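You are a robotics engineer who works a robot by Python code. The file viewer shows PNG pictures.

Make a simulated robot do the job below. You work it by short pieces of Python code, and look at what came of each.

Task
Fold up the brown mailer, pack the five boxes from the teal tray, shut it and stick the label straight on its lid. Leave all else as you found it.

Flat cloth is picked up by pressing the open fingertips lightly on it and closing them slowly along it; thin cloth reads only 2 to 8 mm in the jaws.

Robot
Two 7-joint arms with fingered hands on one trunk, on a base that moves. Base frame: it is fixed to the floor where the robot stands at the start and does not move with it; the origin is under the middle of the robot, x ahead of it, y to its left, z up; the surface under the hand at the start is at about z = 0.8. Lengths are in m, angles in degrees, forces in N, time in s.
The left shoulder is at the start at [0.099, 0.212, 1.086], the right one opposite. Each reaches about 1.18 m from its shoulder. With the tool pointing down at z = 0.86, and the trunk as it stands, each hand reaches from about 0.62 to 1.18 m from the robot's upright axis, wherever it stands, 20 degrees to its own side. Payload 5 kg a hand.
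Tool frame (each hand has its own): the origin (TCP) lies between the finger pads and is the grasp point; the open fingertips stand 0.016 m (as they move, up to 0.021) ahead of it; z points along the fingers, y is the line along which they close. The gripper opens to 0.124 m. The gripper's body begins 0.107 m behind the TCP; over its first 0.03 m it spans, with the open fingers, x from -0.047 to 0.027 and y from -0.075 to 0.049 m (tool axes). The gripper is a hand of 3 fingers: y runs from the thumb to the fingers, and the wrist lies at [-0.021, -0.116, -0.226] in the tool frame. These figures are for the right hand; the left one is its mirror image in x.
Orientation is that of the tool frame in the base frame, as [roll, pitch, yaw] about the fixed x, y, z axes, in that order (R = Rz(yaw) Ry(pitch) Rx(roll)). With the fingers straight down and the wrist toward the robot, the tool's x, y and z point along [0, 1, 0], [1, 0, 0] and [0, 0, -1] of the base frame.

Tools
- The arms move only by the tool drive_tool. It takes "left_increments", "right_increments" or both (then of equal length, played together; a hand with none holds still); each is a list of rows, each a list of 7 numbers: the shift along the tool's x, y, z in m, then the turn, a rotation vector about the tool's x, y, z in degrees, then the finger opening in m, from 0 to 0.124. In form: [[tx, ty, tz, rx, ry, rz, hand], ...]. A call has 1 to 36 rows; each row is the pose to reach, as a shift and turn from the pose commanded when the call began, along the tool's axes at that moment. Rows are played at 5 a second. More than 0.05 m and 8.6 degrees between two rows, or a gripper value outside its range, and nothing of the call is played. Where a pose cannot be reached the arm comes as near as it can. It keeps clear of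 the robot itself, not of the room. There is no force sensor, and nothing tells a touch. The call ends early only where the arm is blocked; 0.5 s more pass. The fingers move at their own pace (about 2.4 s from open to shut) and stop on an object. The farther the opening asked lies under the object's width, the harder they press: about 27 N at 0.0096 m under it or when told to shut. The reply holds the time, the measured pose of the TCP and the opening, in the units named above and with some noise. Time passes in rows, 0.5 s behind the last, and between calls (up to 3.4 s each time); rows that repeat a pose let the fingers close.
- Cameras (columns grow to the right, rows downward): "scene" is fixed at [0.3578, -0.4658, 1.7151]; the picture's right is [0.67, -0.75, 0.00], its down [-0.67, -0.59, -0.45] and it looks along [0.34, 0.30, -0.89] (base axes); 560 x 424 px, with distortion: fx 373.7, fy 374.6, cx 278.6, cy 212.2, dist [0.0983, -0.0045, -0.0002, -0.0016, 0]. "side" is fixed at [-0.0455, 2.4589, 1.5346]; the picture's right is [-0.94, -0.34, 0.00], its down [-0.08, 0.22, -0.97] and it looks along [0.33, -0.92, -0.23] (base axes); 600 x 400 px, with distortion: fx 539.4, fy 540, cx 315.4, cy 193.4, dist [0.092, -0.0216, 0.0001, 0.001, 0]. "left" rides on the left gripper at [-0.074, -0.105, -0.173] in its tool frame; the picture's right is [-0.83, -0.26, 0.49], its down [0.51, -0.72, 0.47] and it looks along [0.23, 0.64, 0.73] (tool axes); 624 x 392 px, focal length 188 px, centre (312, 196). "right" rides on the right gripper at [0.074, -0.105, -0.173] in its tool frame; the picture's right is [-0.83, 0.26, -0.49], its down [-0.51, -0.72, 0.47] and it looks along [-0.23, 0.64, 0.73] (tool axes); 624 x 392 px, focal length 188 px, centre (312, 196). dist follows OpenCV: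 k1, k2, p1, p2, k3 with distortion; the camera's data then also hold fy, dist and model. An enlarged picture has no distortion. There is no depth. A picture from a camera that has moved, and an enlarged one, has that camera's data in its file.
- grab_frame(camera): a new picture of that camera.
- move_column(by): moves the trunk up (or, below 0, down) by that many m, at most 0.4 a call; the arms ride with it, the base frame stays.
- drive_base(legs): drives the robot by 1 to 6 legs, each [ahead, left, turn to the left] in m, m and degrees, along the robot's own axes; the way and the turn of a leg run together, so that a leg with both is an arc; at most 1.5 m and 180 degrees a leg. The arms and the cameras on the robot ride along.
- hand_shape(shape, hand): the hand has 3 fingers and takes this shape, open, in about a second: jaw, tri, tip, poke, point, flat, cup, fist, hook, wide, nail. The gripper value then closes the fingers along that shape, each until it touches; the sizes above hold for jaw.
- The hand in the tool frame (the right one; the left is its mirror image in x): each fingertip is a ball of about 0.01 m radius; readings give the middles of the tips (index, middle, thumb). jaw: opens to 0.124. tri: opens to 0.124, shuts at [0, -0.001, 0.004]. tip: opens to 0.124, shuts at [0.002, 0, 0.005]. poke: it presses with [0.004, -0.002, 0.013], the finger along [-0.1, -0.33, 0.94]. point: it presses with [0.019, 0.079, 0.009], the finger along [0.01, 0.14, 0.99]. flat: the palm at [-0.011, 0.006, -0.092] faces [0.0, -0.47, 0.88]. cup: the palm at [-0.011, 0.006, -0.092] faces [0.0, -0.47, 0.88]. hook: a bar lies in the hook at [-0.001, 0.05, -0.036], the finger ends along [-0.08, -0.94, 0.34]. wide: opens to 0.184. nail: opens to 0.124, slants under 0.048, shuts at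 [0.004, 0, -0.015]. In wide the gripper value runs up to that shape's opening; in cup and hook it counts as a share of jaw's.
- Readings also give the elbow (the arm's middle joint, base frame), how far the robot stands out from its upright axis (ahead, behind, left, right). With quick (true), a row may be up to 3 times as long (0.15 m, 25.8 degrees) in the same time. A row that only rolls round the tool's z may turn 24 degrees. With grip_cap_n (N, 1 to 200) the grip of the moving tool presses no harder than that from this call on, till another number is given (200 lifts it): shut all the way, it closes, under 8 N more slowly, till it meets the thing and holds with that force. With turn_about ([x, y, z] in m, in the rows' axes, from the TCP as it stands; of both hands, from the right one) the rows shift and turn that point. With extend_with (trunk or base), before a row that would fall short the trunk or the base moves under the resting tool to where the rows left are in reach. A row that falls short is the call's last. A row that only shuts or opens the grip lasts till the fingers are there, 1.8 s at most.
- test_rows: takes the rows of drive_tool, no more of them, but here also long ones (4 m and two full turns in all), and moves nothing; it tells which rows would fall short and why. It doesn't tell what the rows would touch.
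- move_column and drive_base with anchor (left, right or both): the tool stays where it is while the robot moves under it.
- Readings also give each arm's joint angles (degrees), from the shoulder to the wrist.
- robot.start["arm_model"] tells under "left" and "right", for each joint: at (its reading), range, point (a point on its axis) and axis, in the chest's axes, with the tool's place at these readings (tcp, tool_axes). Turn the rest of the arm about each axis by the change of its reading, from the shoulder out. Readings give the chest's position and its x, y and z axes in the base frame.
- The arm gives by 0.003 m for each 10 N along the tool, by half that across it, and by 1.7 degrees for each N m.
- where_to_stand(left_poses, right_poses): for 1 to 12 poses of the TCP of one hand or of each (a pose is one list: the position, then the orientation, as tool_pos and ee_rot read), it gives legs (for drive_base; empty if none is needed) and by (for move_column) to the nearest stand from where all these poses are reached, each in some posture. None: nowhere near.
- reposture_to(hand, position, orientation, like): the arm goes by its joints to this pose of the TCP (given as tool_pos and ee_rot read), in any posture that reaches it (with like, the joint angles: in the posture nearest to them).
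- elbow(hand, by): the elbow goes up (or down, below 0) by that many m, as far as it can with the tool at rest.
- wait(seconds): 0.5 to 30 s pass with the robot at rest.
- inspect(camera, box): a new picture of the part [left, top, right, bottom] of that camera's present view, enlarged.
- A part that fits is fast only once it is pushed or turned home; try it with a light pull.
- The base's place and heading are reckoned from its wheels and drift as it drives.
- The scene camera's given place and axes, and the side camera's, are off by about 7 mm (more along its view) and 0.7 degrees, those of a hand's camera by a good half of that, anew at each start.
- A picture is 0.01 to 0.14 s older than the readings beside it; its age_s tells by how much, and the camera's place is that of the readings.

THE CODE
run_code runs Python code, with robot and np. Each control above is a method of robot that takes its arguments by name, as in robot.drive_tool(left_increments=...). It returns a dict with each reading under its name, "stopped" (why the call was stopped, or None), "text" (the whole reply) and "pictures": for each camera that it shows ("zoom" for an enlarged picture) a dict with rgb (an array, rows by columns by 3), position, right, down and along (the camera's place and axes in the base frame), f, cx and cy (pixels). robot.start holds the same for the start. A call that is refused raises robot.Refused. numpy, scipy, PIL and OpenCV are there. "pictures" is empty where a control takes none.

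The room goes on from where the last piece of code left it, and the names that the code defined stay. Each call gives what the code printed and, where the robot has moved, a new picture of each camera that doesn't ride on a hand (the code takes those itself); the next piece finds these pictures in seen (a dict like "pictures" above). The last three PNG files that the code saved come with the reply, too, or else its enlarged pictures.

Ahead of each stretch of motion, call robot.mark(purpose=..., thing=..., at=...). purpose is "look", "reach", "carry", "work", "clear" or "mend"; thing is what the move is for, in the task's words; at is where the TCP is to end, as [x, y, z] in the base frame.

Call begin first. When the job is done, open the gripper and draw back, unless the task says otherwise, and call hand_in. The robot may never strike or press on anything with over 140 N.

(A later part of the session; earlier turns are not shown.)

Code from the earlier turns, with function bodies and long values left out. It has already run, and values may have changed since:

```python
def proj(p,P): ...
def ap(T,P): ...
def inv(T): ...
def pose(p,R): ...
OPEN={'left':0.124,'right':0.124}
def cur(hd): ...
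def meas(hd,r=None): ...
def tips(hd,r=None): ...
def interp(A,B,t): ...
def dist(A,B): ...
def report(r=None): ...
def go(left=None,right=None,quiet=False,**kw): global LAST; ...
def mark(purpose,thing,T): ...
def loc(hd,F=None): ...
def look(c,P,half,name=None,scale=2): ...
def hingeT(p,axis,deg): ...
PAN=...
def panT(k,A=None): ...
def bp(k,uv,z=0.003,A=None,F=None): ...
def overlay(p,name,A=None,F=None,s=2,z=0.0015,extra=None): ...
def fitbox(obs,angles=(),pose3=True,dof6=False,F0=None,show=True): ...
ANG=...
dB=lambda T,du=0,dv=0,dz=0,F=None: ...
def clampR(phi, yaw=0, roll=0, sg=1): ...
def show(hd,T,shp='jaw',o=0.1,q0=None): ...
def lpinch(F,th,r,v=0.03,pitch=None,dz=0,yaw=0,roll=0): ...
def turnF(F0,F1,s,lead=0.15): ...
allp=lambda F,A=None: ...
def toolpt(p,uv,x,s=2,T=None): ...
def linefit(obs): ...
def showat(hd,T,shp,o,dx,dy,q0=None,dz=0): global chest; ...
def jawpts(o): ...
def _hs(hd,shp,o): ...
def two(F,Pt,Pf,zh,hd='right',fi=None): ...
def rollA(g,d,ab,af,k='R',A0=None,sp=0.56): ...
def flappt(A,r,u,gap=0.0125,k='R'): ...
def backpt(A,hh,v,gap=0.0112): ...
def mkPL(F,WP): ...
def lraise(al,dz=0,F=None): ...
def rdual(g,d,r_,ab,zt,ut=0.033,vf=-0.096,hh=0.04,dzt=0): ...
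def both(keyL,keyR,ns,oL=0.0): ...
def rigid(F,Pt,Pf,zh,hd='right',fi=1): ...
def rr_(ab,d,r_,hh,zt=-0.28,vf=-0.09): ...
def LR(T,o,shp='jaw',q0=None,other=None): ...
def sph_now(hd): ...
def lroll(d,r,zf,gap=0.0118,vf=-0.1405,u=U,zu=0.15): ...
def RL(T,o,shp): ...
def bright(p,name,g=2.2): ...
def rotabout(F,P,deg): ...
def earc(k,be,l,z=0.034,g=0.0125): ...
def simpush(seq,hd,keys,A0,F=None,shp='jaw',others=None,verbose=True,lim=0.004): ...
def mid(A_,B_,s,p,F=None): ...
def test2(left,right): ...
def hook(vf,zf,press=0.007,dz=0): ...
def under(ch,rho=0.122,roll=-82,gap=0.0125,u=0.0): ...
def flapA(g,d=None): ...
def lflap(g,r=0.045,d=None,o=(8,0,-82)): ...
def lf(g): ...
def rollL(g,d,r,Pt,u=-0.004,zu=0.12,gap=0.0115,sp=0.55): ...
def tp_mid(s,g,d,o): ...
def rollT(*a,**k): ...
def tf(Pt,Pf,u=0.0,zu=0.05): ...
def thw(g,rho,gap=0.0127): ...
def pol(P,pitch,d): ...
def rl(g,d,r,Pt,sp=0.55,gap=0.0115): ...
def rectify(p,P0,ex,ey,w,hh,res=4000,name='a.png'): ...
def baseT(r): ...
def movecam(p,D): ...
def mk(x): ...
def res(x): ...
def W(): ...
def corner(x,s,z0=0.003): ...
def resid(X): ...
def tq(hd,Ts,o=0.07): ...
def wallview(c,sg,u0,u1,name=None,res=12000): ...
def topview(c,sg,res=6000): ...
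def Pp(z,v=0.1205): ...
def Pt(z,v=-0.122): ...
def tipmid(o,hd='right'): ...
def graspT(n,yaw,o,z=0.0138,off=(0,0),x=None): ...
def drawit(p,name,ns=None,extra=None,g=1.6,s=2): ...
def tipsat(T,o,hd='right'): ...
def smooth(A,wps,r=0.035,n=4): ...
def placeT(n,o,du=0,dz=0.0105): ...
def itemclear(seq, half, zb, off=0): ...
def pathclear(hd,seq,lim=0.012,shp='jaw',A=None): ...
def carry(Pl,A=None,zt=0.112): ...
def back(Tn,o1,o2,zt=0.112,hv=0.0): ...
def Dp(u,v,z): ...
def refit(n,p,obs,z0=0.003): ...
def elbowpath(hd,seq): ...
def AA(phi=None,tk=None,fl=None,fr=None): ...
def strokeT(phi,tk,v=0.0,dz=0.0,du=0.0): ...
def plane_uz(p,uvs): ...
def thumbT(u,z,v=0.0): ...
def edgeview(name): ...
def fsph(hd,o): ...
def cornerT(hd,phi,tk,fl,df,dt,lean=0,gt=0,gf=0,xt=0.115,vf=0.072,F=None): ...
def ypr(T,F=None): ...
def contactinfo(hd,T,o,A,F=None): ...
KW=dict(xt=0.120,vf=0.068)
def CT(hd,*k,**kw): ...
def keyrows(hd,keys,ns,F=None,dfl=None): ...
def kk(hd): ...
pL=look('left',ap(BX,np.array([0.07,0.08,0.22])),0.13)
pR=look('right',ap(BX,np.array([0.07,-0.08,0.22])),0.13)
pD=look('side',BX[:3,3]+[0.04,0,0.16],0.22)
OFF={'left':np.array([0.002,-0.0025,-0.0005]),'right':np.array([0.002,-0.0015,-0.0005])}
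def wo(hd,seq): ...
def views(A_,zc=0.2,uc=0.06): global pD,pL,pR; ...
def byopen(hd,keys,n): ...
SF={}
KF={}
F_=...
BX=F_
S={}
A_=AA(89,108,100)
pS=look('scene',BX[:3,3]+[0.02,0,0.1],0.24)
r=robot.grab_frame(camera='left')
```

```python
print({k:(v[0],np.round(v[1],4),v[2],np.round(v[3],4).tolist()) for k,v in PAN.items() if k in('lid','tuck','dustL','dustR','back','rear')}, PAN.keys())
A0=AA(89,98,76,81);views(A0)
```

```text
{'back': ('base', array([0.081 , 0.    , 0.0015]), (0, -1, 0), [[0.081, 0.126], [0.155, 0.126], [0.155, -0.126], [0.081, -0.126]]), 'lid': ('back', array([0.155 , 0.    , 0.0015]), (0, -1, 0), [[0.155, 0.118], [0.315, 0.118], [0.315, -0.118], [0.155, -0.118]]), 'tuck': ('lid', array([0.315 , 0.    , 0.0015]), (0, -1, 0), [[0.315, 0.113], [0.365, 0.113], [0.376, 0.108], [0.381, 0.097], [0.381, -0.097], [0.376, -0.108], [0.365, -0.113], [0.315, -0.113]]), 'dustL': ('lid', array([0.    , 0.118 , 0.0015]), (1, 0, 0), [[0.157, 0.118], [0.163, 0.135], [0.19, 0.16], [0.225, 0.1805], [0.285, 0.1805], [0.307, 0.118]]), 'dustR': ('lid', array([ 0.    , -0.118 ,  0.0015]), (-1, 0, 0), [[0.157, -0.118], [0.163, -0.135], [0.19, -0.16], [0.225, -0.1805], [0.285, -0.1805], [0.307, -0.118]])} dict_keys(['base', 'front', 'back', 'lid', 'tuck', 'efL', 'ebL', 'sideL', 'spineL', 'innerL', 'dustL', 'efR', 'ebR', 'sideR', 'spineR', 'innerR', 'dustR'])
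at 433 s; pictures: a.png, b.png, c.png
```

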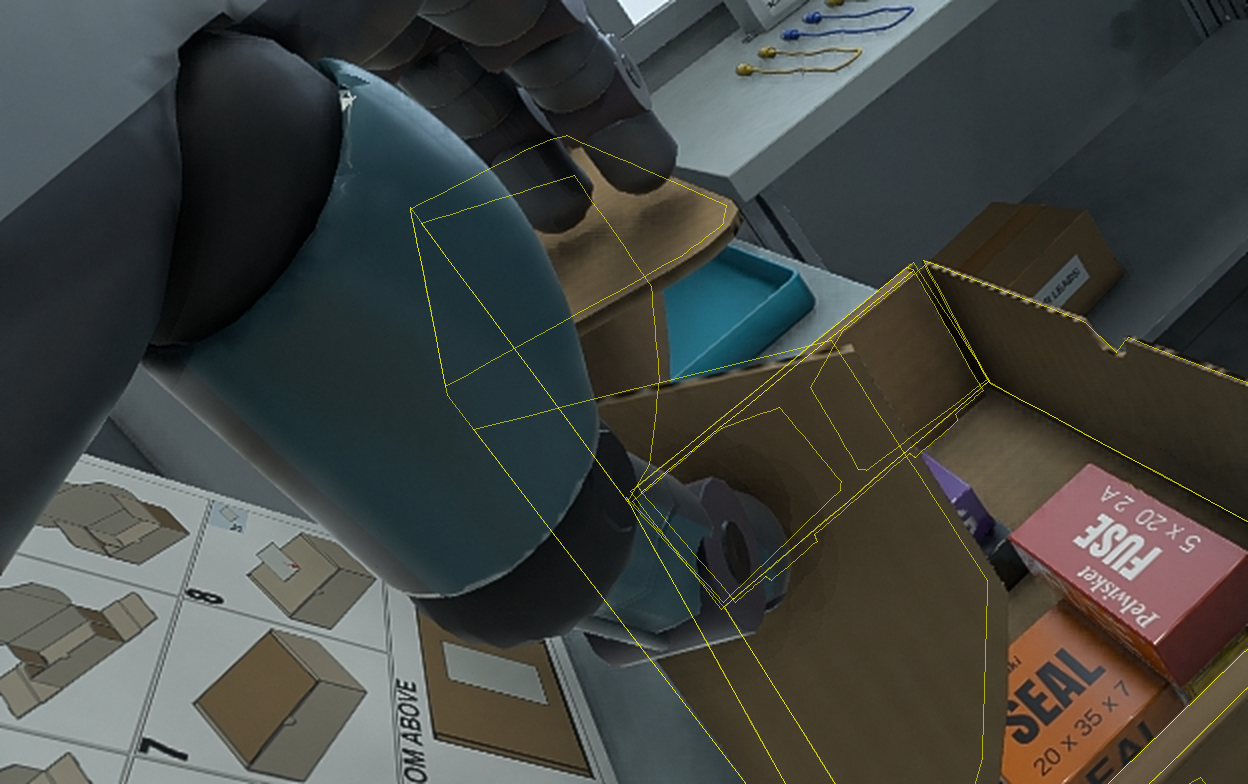

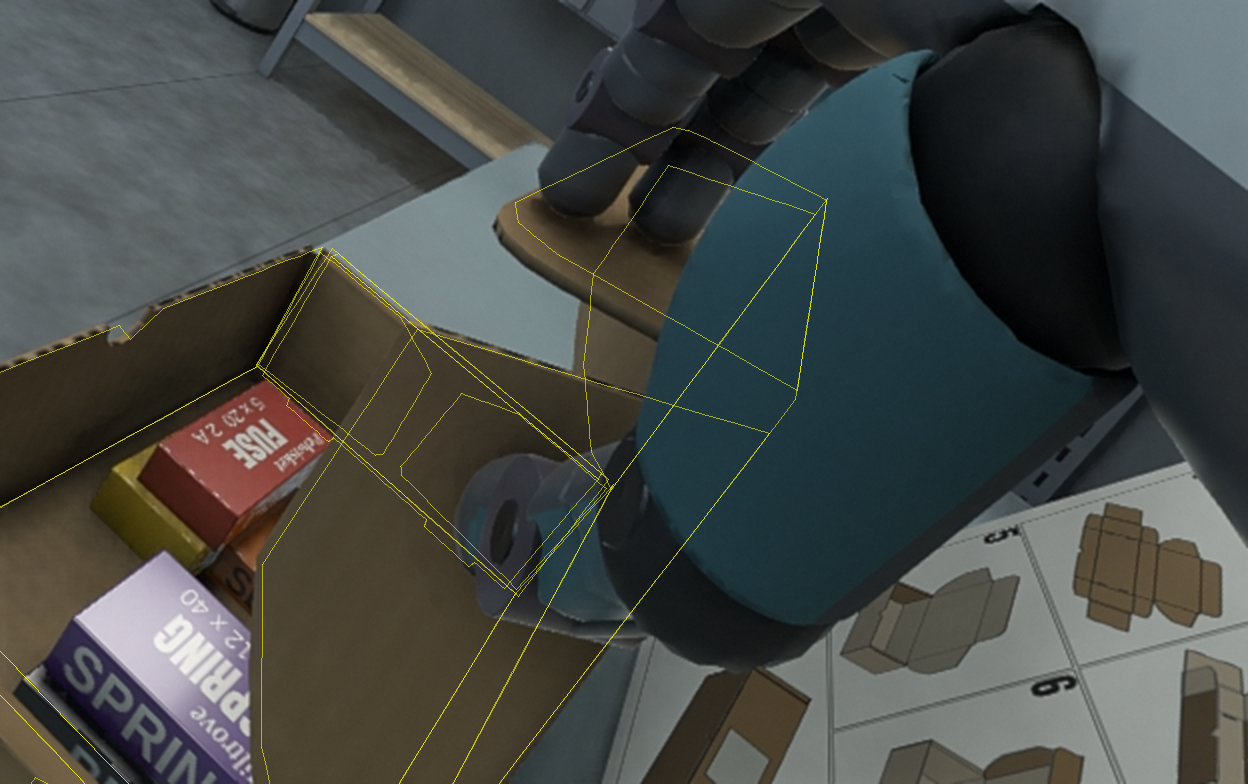

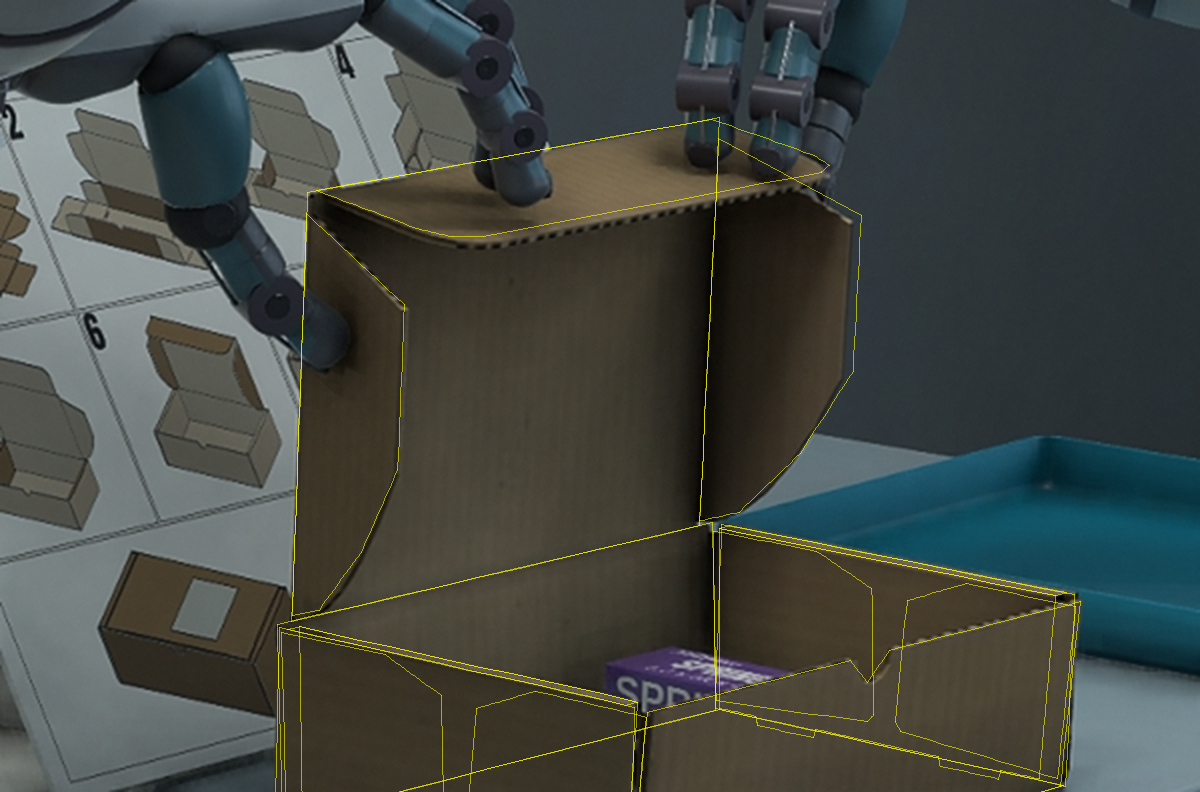

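```python
LAST=robot.wait(seconds=0.5);report()
print(KW)
for hd in('left','right'): print(hd,loc(hd).round(4).tolist(),np.round(LAST[hd+'_fingertips'],4).tolist())
obs=[('dustL',(0.285,0.1805,0.0015),pL,(853,348),2),('dustL',(0.225,0.1805,0.0015),pL,(1008,590),2),('dustR',(0.285,-0.1805,0.0015),pR,(400,322),2),('dustR',(0.285,-0.1805,0.0015),pD,(850,222),2),('dustL',(0.285,0.1805,0.0015),pD,(405,310),2),('dustL',(0.225,0.1805,0.0015),pD,(398,470),2),('dustR',(0.225,-0.1805,0.0015),pD,(842,377),2)]
F_,A_=fitbox(obs,('lid','dustL','dustR'),pose3=False);print(180-A_['lid']-A_['back'])
for tk in(98,101,104):
    A=AA(89,tk,80,85);print(tk,[ (proj(p,bp('tuck',(0.381,s*0.097),0.0015,A)[None])*2).round().tolist() for p,s in((pL,-1),(pR,1),(pD,1))])
```

```text
left pos [ 0.1725 -0.7142  0.2193] err mm [0.3 3.6 2.6] rot err [-0.1  0.   0.8] w 0.0738 jaw q [111, 41, -109, 72, -10, 83, 72] elb [-0.08 -0.35  0.47]
   tips [[0.1464, -0.7461, 0.2425], [0.1664, -0.7583, 0.244], [0.1873, -0.6829, 0.1882]]
right pos [ 0.1582 -0.917   0.2172] err mm [-2.8  1.8  0.5] rot err [ 0.2 -0.1  0.3] w 0.0566 jaw q [81, 39, -58, 80, -43, 81, 98] elb [-0.13 -1.33  0.3 ]
   tips [[0.1392, -0.8911, 0.2335], [0.1588, -0.8778, 0.2378], [0.1694, -0.9439, 0.191]]
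t 435.8 stopped None
{'xt': 0.12, 'vf': 0.068}
left [[0.0217, 0.0692, 0.2425], [0.0424, 0.058, 0.244], [0.0591, 0.1345, 0.1882]] [[-0.0084, 0.0462, 0.0053], [0.015, 0.0484, 0.0052], [-0.0014, -0.0463, 0.0044]]
right [[0.0225, -0.076, 0.2335], [0.0414, -0.0617, 0.2378], [0.0556, -0.1271, 0.191]] [[0.0078, 0.0348, 0.0054], [-0.0154, 0.0412, 0.005], [-0.0001, -0.039, 0.0037]]
pose [ 0.1209 -0.8139 -0.    ] [ 0.   0.  -3.2] {'lid': np.float64(6.1), 'dustL': np.float64(73.8), 'dustR': np.float64(88.4)} res mm [1.1 1.1 3.6 2.3 0.2 1.8 1.2]
87.69573877765298
98 [[[566.0, 135.0]], [[672.0, 127.0]], [[483.0, 236.0]]]
101 [[[570.0, 143.0]], [[668.0, 135.0]], [[481.0, 245.0]]]
104 [[[573.0, 151.0]], [[665.0, 143.0]], [[479.0, 254.0]]]
at 436 s; pictures: scene, side
```

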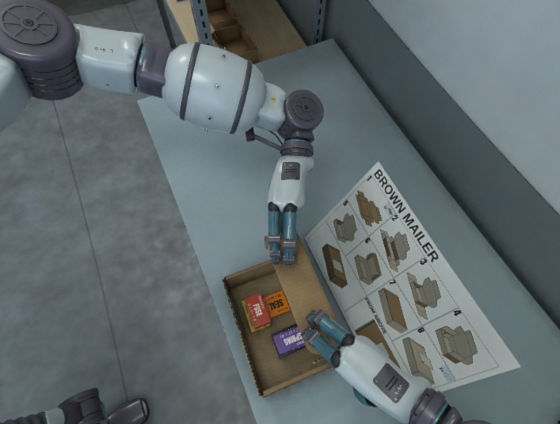

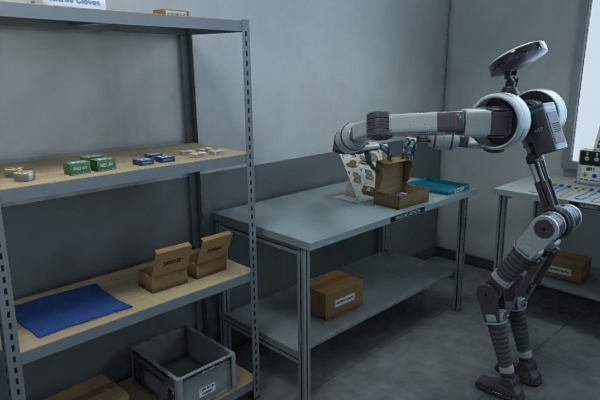

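```python
def fold_corner(hd,dth,dfi,F=None):
    F=BX if F is None else F
    tp=loc(hd);zh=(inv(F)@meas(hd))[:3,2]
    T0,o0=two(F,tp[2],tp[1],zh,hd,1);T1,o1=two(F,tp[2]+dth,tp[1]+dfi,zh,hd,1)
    return T1@inv(T0),o0,o1,tp[2]+dth,tp[1]+dfi
def lean_of(T,F=None):
    z=(inv(BX if F is None else F)@T)[:3,2];return np.degrees(np.arctan2(z[0],-z[2]))
def lidpath(hd,T,Pt,Pf,phis,leans,tk=104,fl=98,F=None):
    """T: hand pose, Pt/Pf: tip centres (TF). No-slip rolling while the lid turns about its hinge."""
    F=BX if F is None else F;k='dustL' if hd=='left' else 'dustR';out=[]
    a,b=ap(inv(T),Pt),ap(inv(T),Pf)
    for p0,p1,ln in zip(phis[:-1],phis[1:],leans[1:]):
        A0,A1=AA(p0,tk,fl),AA(p1,tk,fl)
        T=F@panT('lid',A1)@inv(F@panT('lid',A0))@T
        Ct=ap(T,a)+0.01*(F@panT(k,A1))[:3,2];Cf=ap(T,b)+0.01*(F@panT('tuck',A1))[:3,2];ax=(Cf-Ct)/np.linalg.norm(Cf-Ct)
        ss=np.linspace(-20,20,161);s=ss[np.argmin([abs(lean_of(hingeT(Ct,ax,x)@T,F)-ln) for x in ss])]
        T=hingeT(Ct,ax,s)@T;out.append(T)
    return out,a,b
PH=list(np.arange(88,17,-3.5));LN=np.interp(PH,[18,35,50,70,88],[24,16,9,0,-8])
LP={}
for hd,dth,dfi in(('left',(0,-0.011,0),(0,0,-0.003)),('right',(0,0.005,0),(0,0,-0.001))):
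    D,o0,o1,Pt,Pf=fold_corner(hd,np.array(dth),np.array(dfi));T1=D@meas(hd)
    print(hd,o0,o1,dist(meas(hd),T1),lean_of(T1))
    Ts,a,b=lidpath(hd,T1,ap(BX,Pt),ap(BX,Pf),PH,LN-LN[0]+lean_of(T1));LP[hd]=(D,T1,Ts,a,b,o1)
    for ph,T in list(zip(PH,[T1]+Ts))[::4]:
        A=AA(ph,104,98);k='dustL' if hd=='left' else 'dustR'
        q=ap(inv(BX@panT('tuck',A)),ap(T,b));r=ap(inv(BX@panT(k,A)),ap(T,a))
        print(ph,ypr(T),'mid d,v,h',((q-[.315,0,0])*1000).round(),'thumb x,d,h',((np.abs(r)-[.155,.118,0])*1000).round(),'thumb',ap(inv(BX)@T,a).round(3),'mid',ap(inv(BX)@T,b).round(3))
```

```text
left 0.07435227489807003 0.06372438522181932 (np.float64(0.005442939373414628), np.float64(3.8553311438287245)) -17.655409646441278
88.0 [-118, 39, 2] mid d,v,h [ 35.  58. -14.] thumb x,d,h [114.  22.   7.] thumb [0.059 0.124 0.188] mid [0.042 0.058 0.241]
74.0 [-127, 32, 9] mid d,v,h [ 34.  58. -14.] thumb x,d,h [114.  21.   7.] thumb [0.033 0.124 0.179] mid [0.004 0.058 0.226]
60.0 [-133, 25, 14] mid d,v,h [ 33.  58. -14.] thumb x,d,h [114.  20.   7.] thumb [0.01  0.124 0.164] mid [-0.029  0.058  0.203]
46.0 [-137, 17, 17] mid d,v,h [ 32.  58. -14.] thumb x,d,h [115.  19.   7.] thumb [-0.009  0.124  0.144] mid [-0.056  0.058  0.172]
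32.0 [-139, 8, 20] mid d,v,h [ 31.  58. -14.] thumb x,d,h [115.  19.   7.] thumb [-0.022  0.124  0.12 ] mid [-0.074  0.058  0.136]
18.0 [-140, -1, 20] mid d,v,h [ 30.  58. -14.] thumb x,d,h [116.  18.   7.] thumb [-0.03   0.124  0.093] mid [-0.084  0.058  0.096]
right 0.05953531444889207 0.05485747118540811 (np.float64(0.0023992391769025105), np.float64(2.1533481144138813)) -17.752638199251013
88.0 [118, 38, -2] mid d,v,h [ 37. -62. -11.] thumb x,d,h [117.  25.   6.] thumb [ 0.056 -0.122  0.191] mid [ 0.041 -0.062  0.237]
74.0 [126, 32, -8] mid d,v,h [ 36. -62. -11.] thumb x,d,h [117.  25.   6.] thumb [ 0.029 -0.122  0.181] mid [ 0.005 -0.062  0.222]
60.0 [132, 25, -13] mid d,v,h [ 35. -62. -11.] thumb x,d,h [117.  24.   6.] thumb [ 0.006 -0.122  0.165] mid [-0.028 -0.062  0.198]
46.0 [135, 17, -17] mid d,v,h [ 34. -62. -11.] thumb x,d,h [118.  23.   6.] thumb [-0.013 -0.122  0.143] mid [-0.054 -0.062  0.168]
32.0 [138, 8, -19] mid d,v,h [ 33. -61. -11.] thumb x,d,h [118.  22.   6.] thumb [-0.027 -0.123  0.118] mid [-0.071 -0.061  0.133]
18.0 [139, -1, -20] mid d,v,h [ 32. -61. -11.] thumb x,d,h [119.  21.   6.] thumb [-0.034 -0.123  0.091] mid [-0.081 -0.061  0.094]
at 436 s; pictures: none, as the robot has not moved
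```

```python
MO={hd:(cur(hd)[:3,3]-meas(hd)[:3,3],meas(hd)[:3,:3].T@cur(hd)[:3,:3]) for hd in('left','right')}
def tocmd(hd,T): return pose(T[:3,3]+MO[hd][0],T[:3,:3]@MO[hd][1])
SQ={}
for hd in('left','right'):
    D,T1,Ts,a,b,o1=LP[hd];M=meas(hd)
    SQ[hd]=[(tocmd(hd,T),OPEN[hd]) for T in [interp(M,T1,s) for s in(0.3,0.65,1.0)]+Ts]
ok=test2(SQ['left'],SQ['right'])
if ok:
    mark('work','lid of the brown mailer',SQ['right'][6][0])
    go(SQ['left'][:7],SQ['right'][:7])
    for hd in('left','right'): print(hd,loc(hd).round(4).tolist(),np.round(LAST[hd+'_fingertips'],4).tolist())
    views(AA(74,104,98),0.18,0.02)
```

```text
every row is in reach
["left joints allow a turn about the tool's z of: [260.0, -100.0]", "right joints allow a turn about the tool's z of: [70.0, -280.0]"]
left pos [ 0.14   -0.7163  0.2045] err mm [-0.3  4.7  2.2] rot err [-0.4 -0.1  0.6] w 0.0732 jaw q [112, 44, -109, 79, -14, 80, 64] elb [-0.1  -0.33  0.47]
   tips [[0.1069, -0.7442, 0.2235], [0.1249, -0.7585, 0.2286], [0.1624, -0.6882, 0.1781]]
right pos [ 0.1269 -0.9138  0.2044] err mm [-2.9  1.3  1.6] rot err [ 0.  -0.5  0.5] w 0.0503 jaw q [80, 41, -58, 87, -47, 80, 92] elb [-0.14 -1.35  0.3 ]
   tips [[0.1042, -0.8917, 0.216], [0.1219, -0.877, 0.2215], [0.1419, -0.9372, 0.1828]]
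t 440.0 stopped None
left [[-0.0178, 0.0689, 0.2235], [0.0009, 0.0555, 0.2286], [0.0344, 0.1278, 0.1781]] [[-0.0084, 0.0462, 0.0053], [0.015, 0.0484, 0.0052], [-0.0016, -0.0444, 0.0028]]
right [[-0.0124, -0.0786, 0.216], [0.0045, -0.0629, 0.2215], [0.0278, -0.122, 0.1828]] [[0.008, 0.0324, 0.005], [-0.0151, 0.0376, 0.0056], [0.0008, -0.035, 0.0038]]
at 442 s; pictures: scene, side, a.png, b.png, c.png
```

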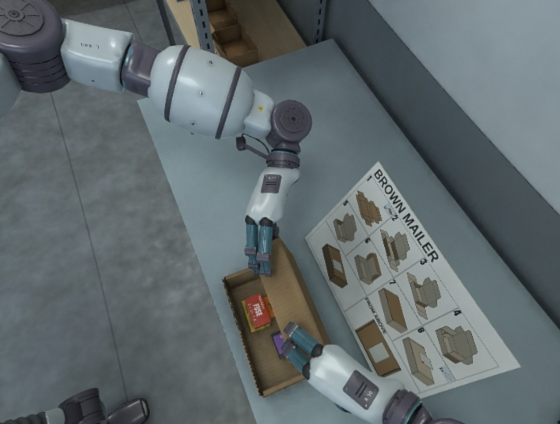

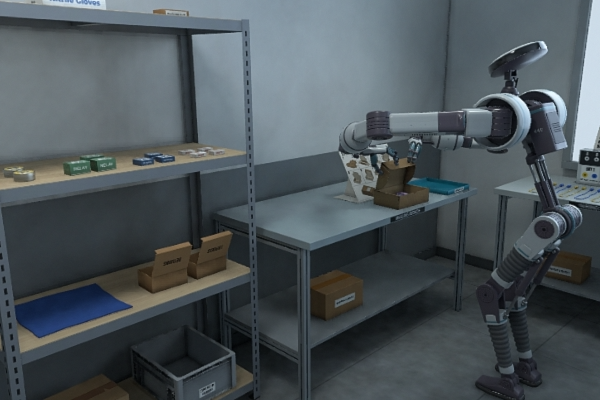

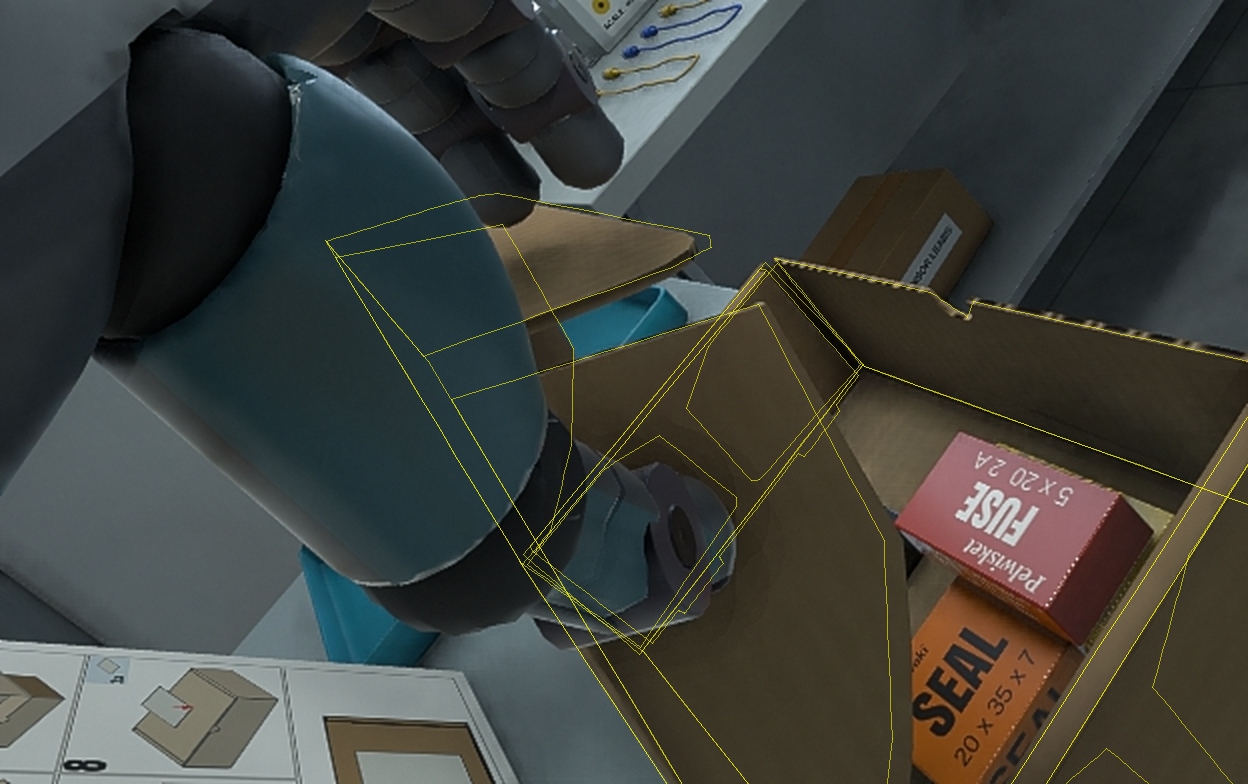

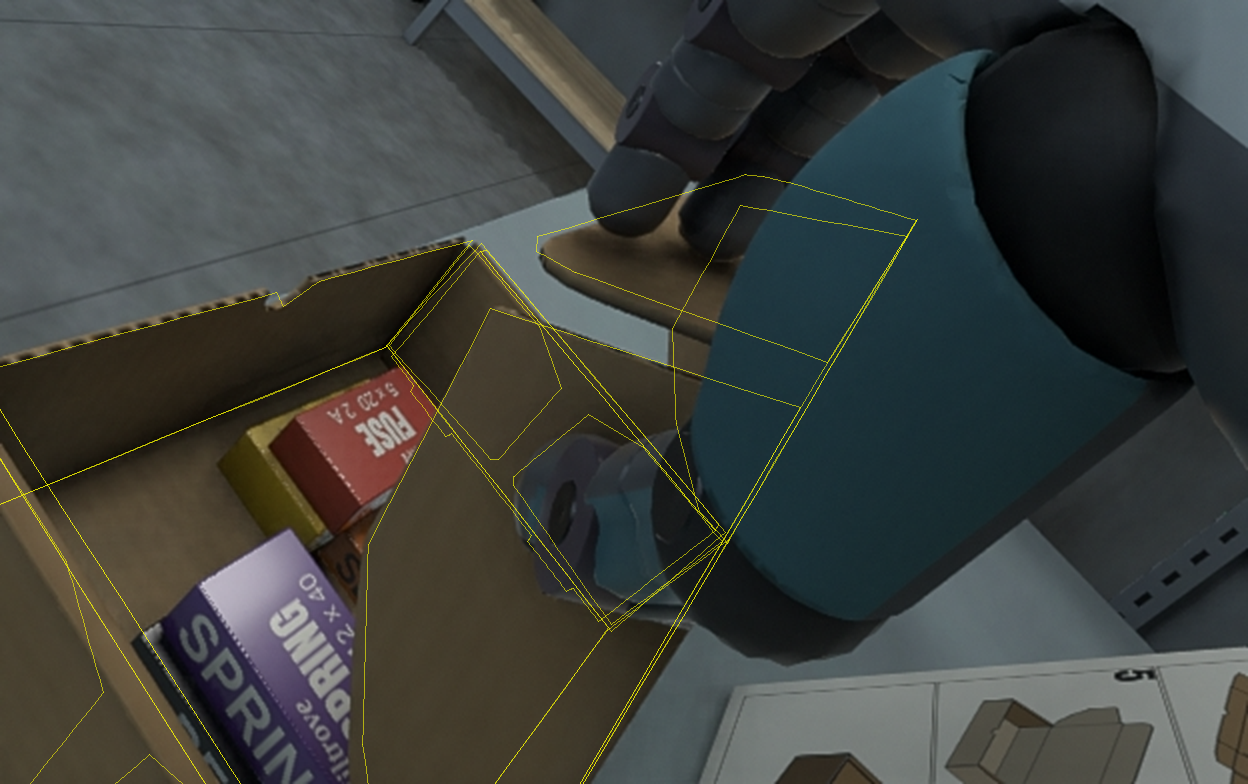

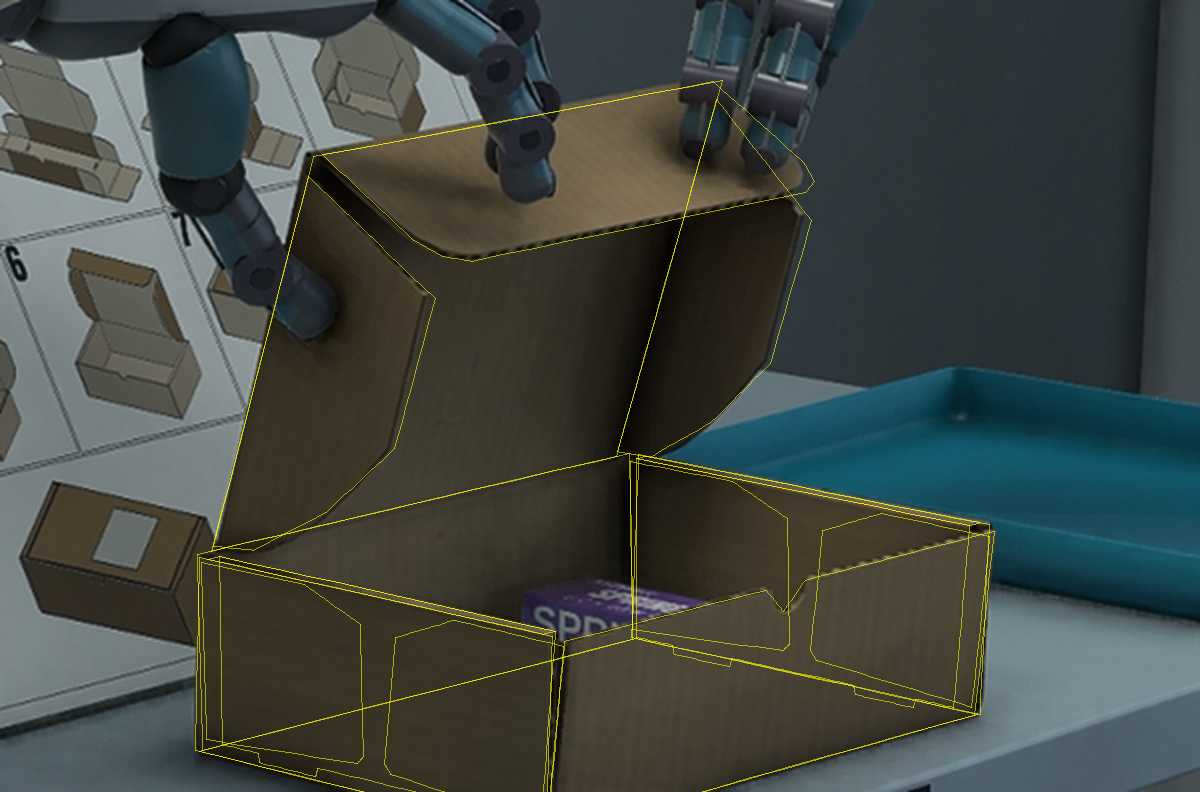

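```python
obs=[('dustL',(0.285,0.1805,0.0015),pL,(764,303),2),('dustL',(0.225,0.1805,0.0015),pL,(903,545),2),('dustR',(0.285,-0.1805,0.0015),pR,(495,305),2),('dustR',(0.225,-0.1805,0.0015),pR,(368,545),2),('dustR',(0.285,-0.1805,0.0015),pD,(805,213),2),('dustL',(0.285,0.1805,0.0015),pD,(425,293),2),('dustL',(0.225,0.1805,0.0015),pD,(390,447),2),('dustR',(0.225,-0.1805,0.0015),pD,(766,365),2)]
F_,A_=fitbox(obs,('lid','dustL','dustR'),pose3=False);print(180-A_['lid']-A_['back'])
for hd in('left','right'):
    k='dustL' if hd=='left' else 'dustR';tp=tips(hd)
    for fl in(86,90,94,98):
        A=AA(75,104,fl);print(hd,fl,((np.abs(ap(inv(BX@panT(k,A)),tp[2]))-[.155,.118,0])*1000).round(1),((ap(inv(BX@panT('tuck',A)),tp[:2])-[.315,0,0])*1000).round(1).tolist())
p=look('left',ap(BX,np.array([0.04,0.118,0.085])),0.07);bright(p,'a.png') if False else overlay(p,'a.png',A_,z=0.0015)
p=look('right',ap(BX,np.array([0.04,-0.118,0.085])),0.07);overlay(p,'b.png',A_,z=0.0015)
p=look('scene',ap(BX,np.array([0.03,0,0.14])),0.16);overlay(p,'c.png',A_,z=0.0015)
```

```text
pose [ 0.1209 -0.8139 -0.    ] [ 0.  -0.  -3.2] {'lid': np.float64(19.2), 'dustL': np.float64(93.9), 'dustR': np.float64(98.7)} res mm [0.9 1.8 1.2 1.3 2.  1.6 1.2 1.5]
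74.60181236200835
left 86 [112.6  23.7   6.6] [[57.6, 68.9, -23.1], [38.8, 55.5, -18.5]]
left 90 [112.6  23.1   8.3] [[57.6, 68.9, -23.1], [38.8, 55.5, -18.5]]
left 94 [112.6  22.4   9.9] [[57.6, 68.9, -23.1], [38.8, 55.5, -18.5]]
left 98 [112.6  21.5  11.4] [[57.6, 68.9, -23.1], [38.8, 55.5, -18.5]]
right 86 [118.8  28.6   0.5] [[56.5, -78.6, -13.9], [39.0, -62.9, -10.6]]
right 90 [118.8  28.4   2.5] [[56.5, -78.6, -13.9], [39.0, -62.9, -10.6]]
right 94 [118.8  28.    4.4] [[56.5, -78.6, -13.9], [39.0, -62.9, -10.6]]
right 98 [118.8  27.5   6.4] [[56.5, -78.6, -13.9], [39.0, -62.9, -10.6]]
at 446 s; pictures: a.png, b.png, c.png
```

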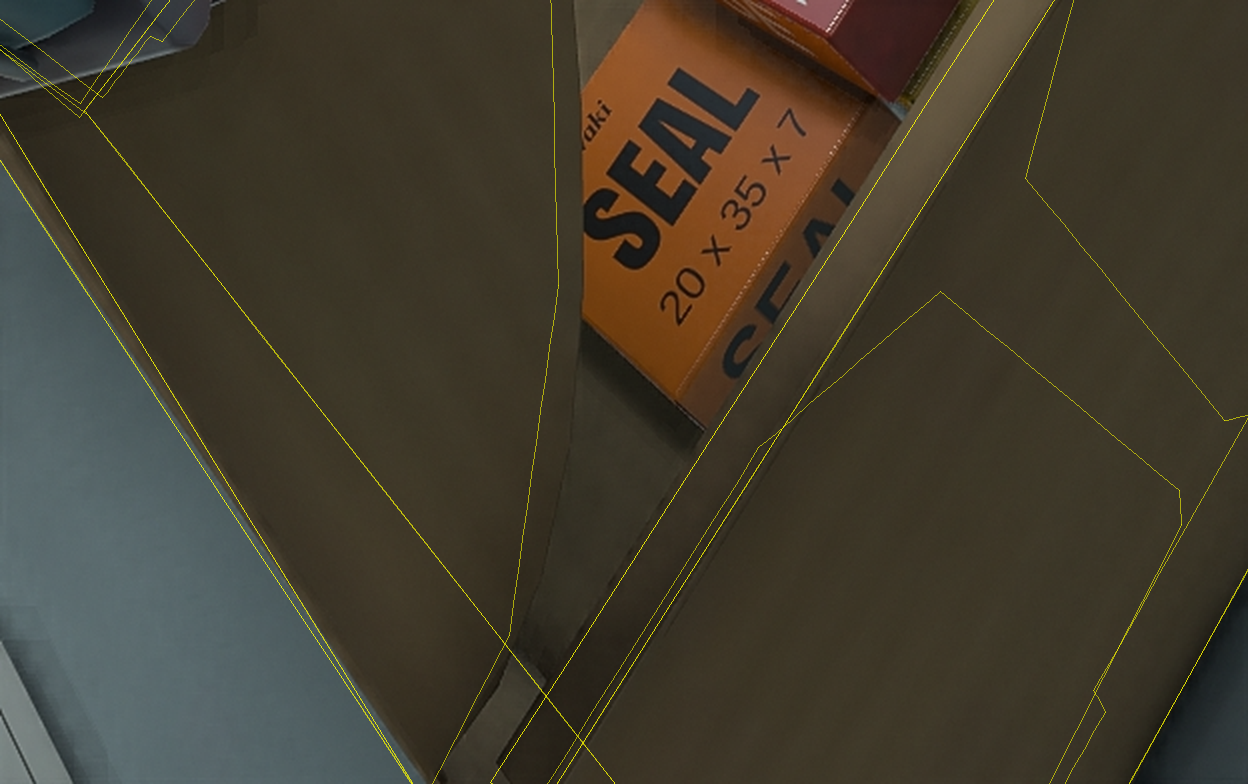

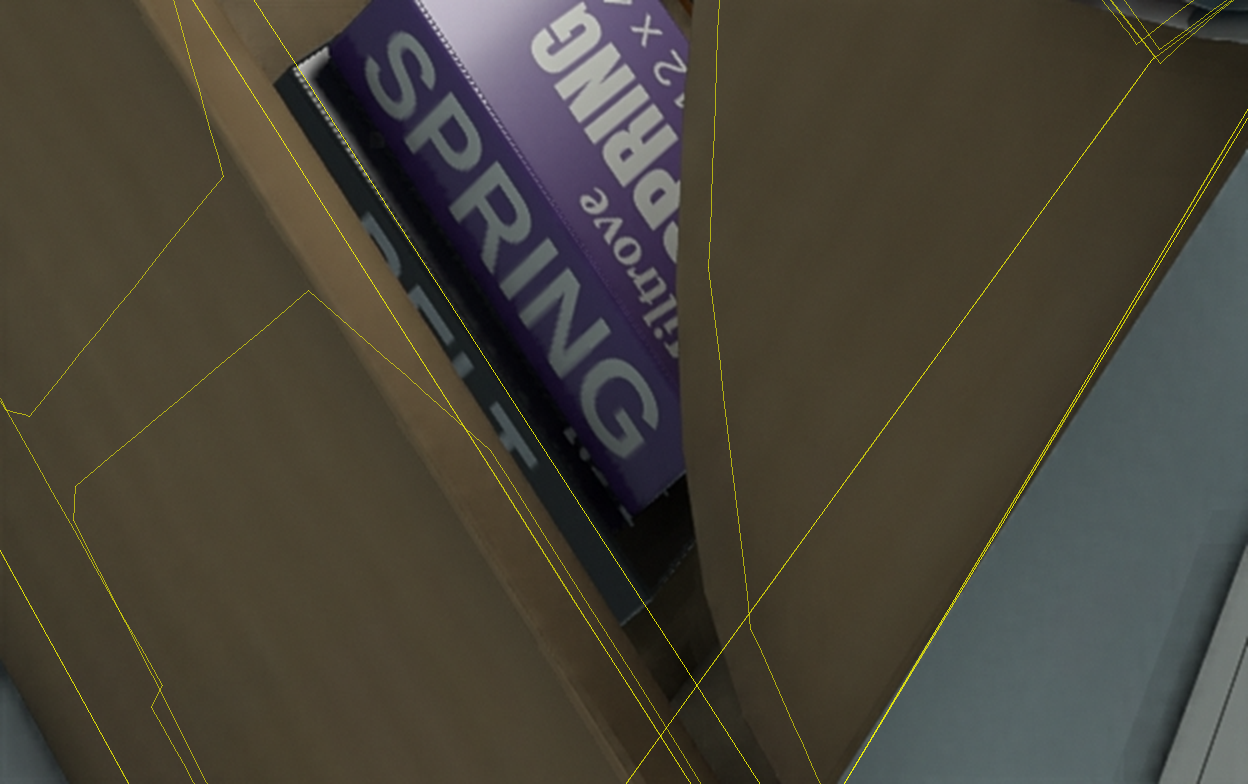

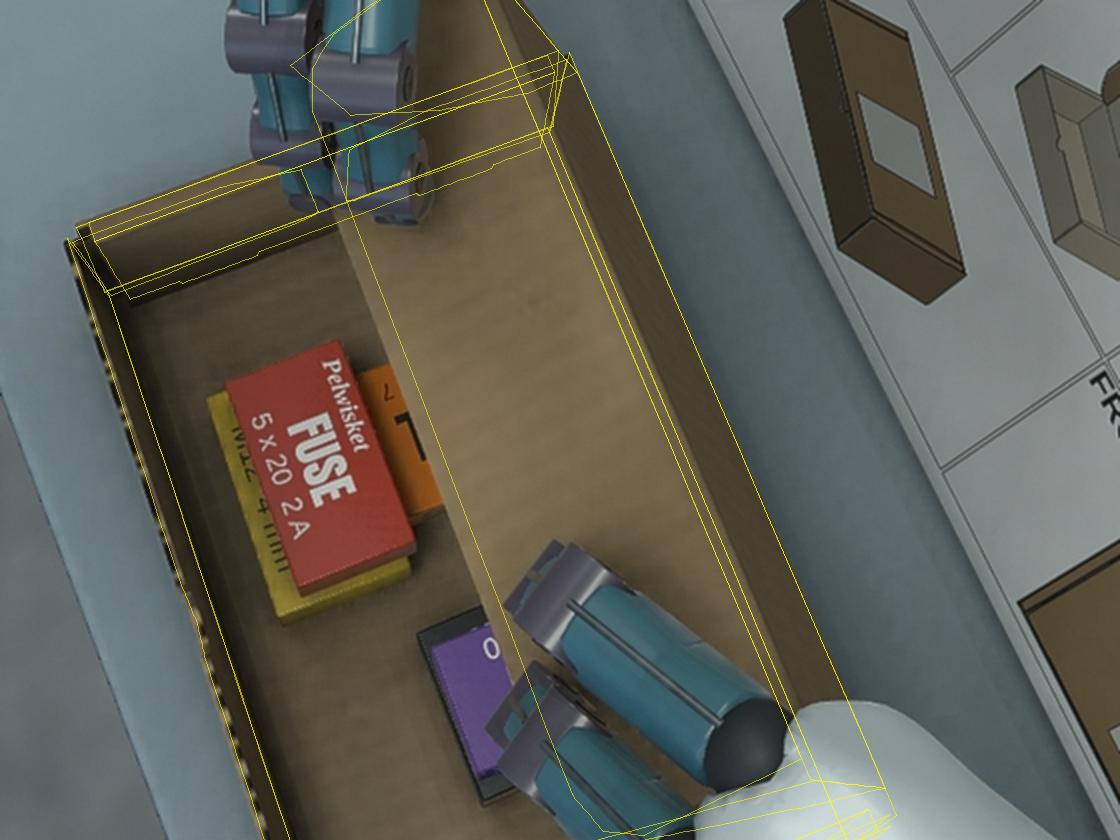

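```python
SL=[(dB(T,0,-0.003*min(1,(i+1)/2),0),o) for i,(T,o) in enumerate(SQ['left'][7:])];SR=SQ['right'][7:]
print(PH[5:])
mark('work','lid of the brown mailer',SR[8][0])
go(SL[:9],SR[:9])
for hd in('left','right'): print(hd,loc(hd).round(4).tolist(),np.round(LAST[hd+'_fingertips'],4).tolist())
views(AA(43,104,98),0.12,-0.02)
```

```text
[np.float64(70.5), np.float64(67.0), np.float64(63.5), np.float64(60.0), np.float64(56.5), np.float64(53.0), np.float64(49.5), np.float64(46.0), np.float64(42.5), np.float64(39.0), np.float64(35.5), np.float64(32.0), np.float64(28.5), np.float64(25.0), np.float64(21.5), np.float64(18.0)]
["left joints allow a turn about the tool's z of: [300.0, -100.0]", "right joints allow a turn about the tool's z of: [70.0, -330.0]"]
left pos [ 0.0854 -0.719   0.1516] err mm [0.6 1.6 1.4] rot err [-0.4  0.3  0.6] w 0.0499 jaw q [116, 49, -113, 96, -31, 67, 58] elb [-0.13 -0.3   0.49]
   tips [[0.057, -0.7338, 0.1532], [0.0679, -0.7539, 0.162], [0.1059, -0.6997, 0.1408]]
right pos [ 0.0729 -0.912   0.1506] err mm [-2.5  0.6  1.1] rot err [ 0.2 -0.3  0.8] w 0.0467 jaw q [78, 46, -62, 102, -62, 75, 87] elb [-0.16 -1.38  0.3 ]
   tips [[0.0478, -0.8945, 0.1522], [0.0617, -0.8772, 0.159], [0.0933, -0.9327, 0.1395]]
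t 448.4 stopped None
left [[-0.0682, 0.0765, 0.1532], [-0.0562, 0.057, 0.162], [-0.0213, 0.1133, 0.1408]] [[-0.0083, 0.0307, 0.0039], [0.0154, 0.0372, 0.004], [-0.0029, -0.0299, 0.0026]]
right [[-0.0686, -0.0845, 0.1522], [-0.0557, -0.0664, 0.159], [-0.021, -0.1201, 0.1395]] [[0.0077, 0.0294, 0.0036], [-0.015, 0.034, 0.005], [0.0006, -0.0309, 0.0035]]
at 449 s; pictures: scene, side, a.png, b.png, c.png
```

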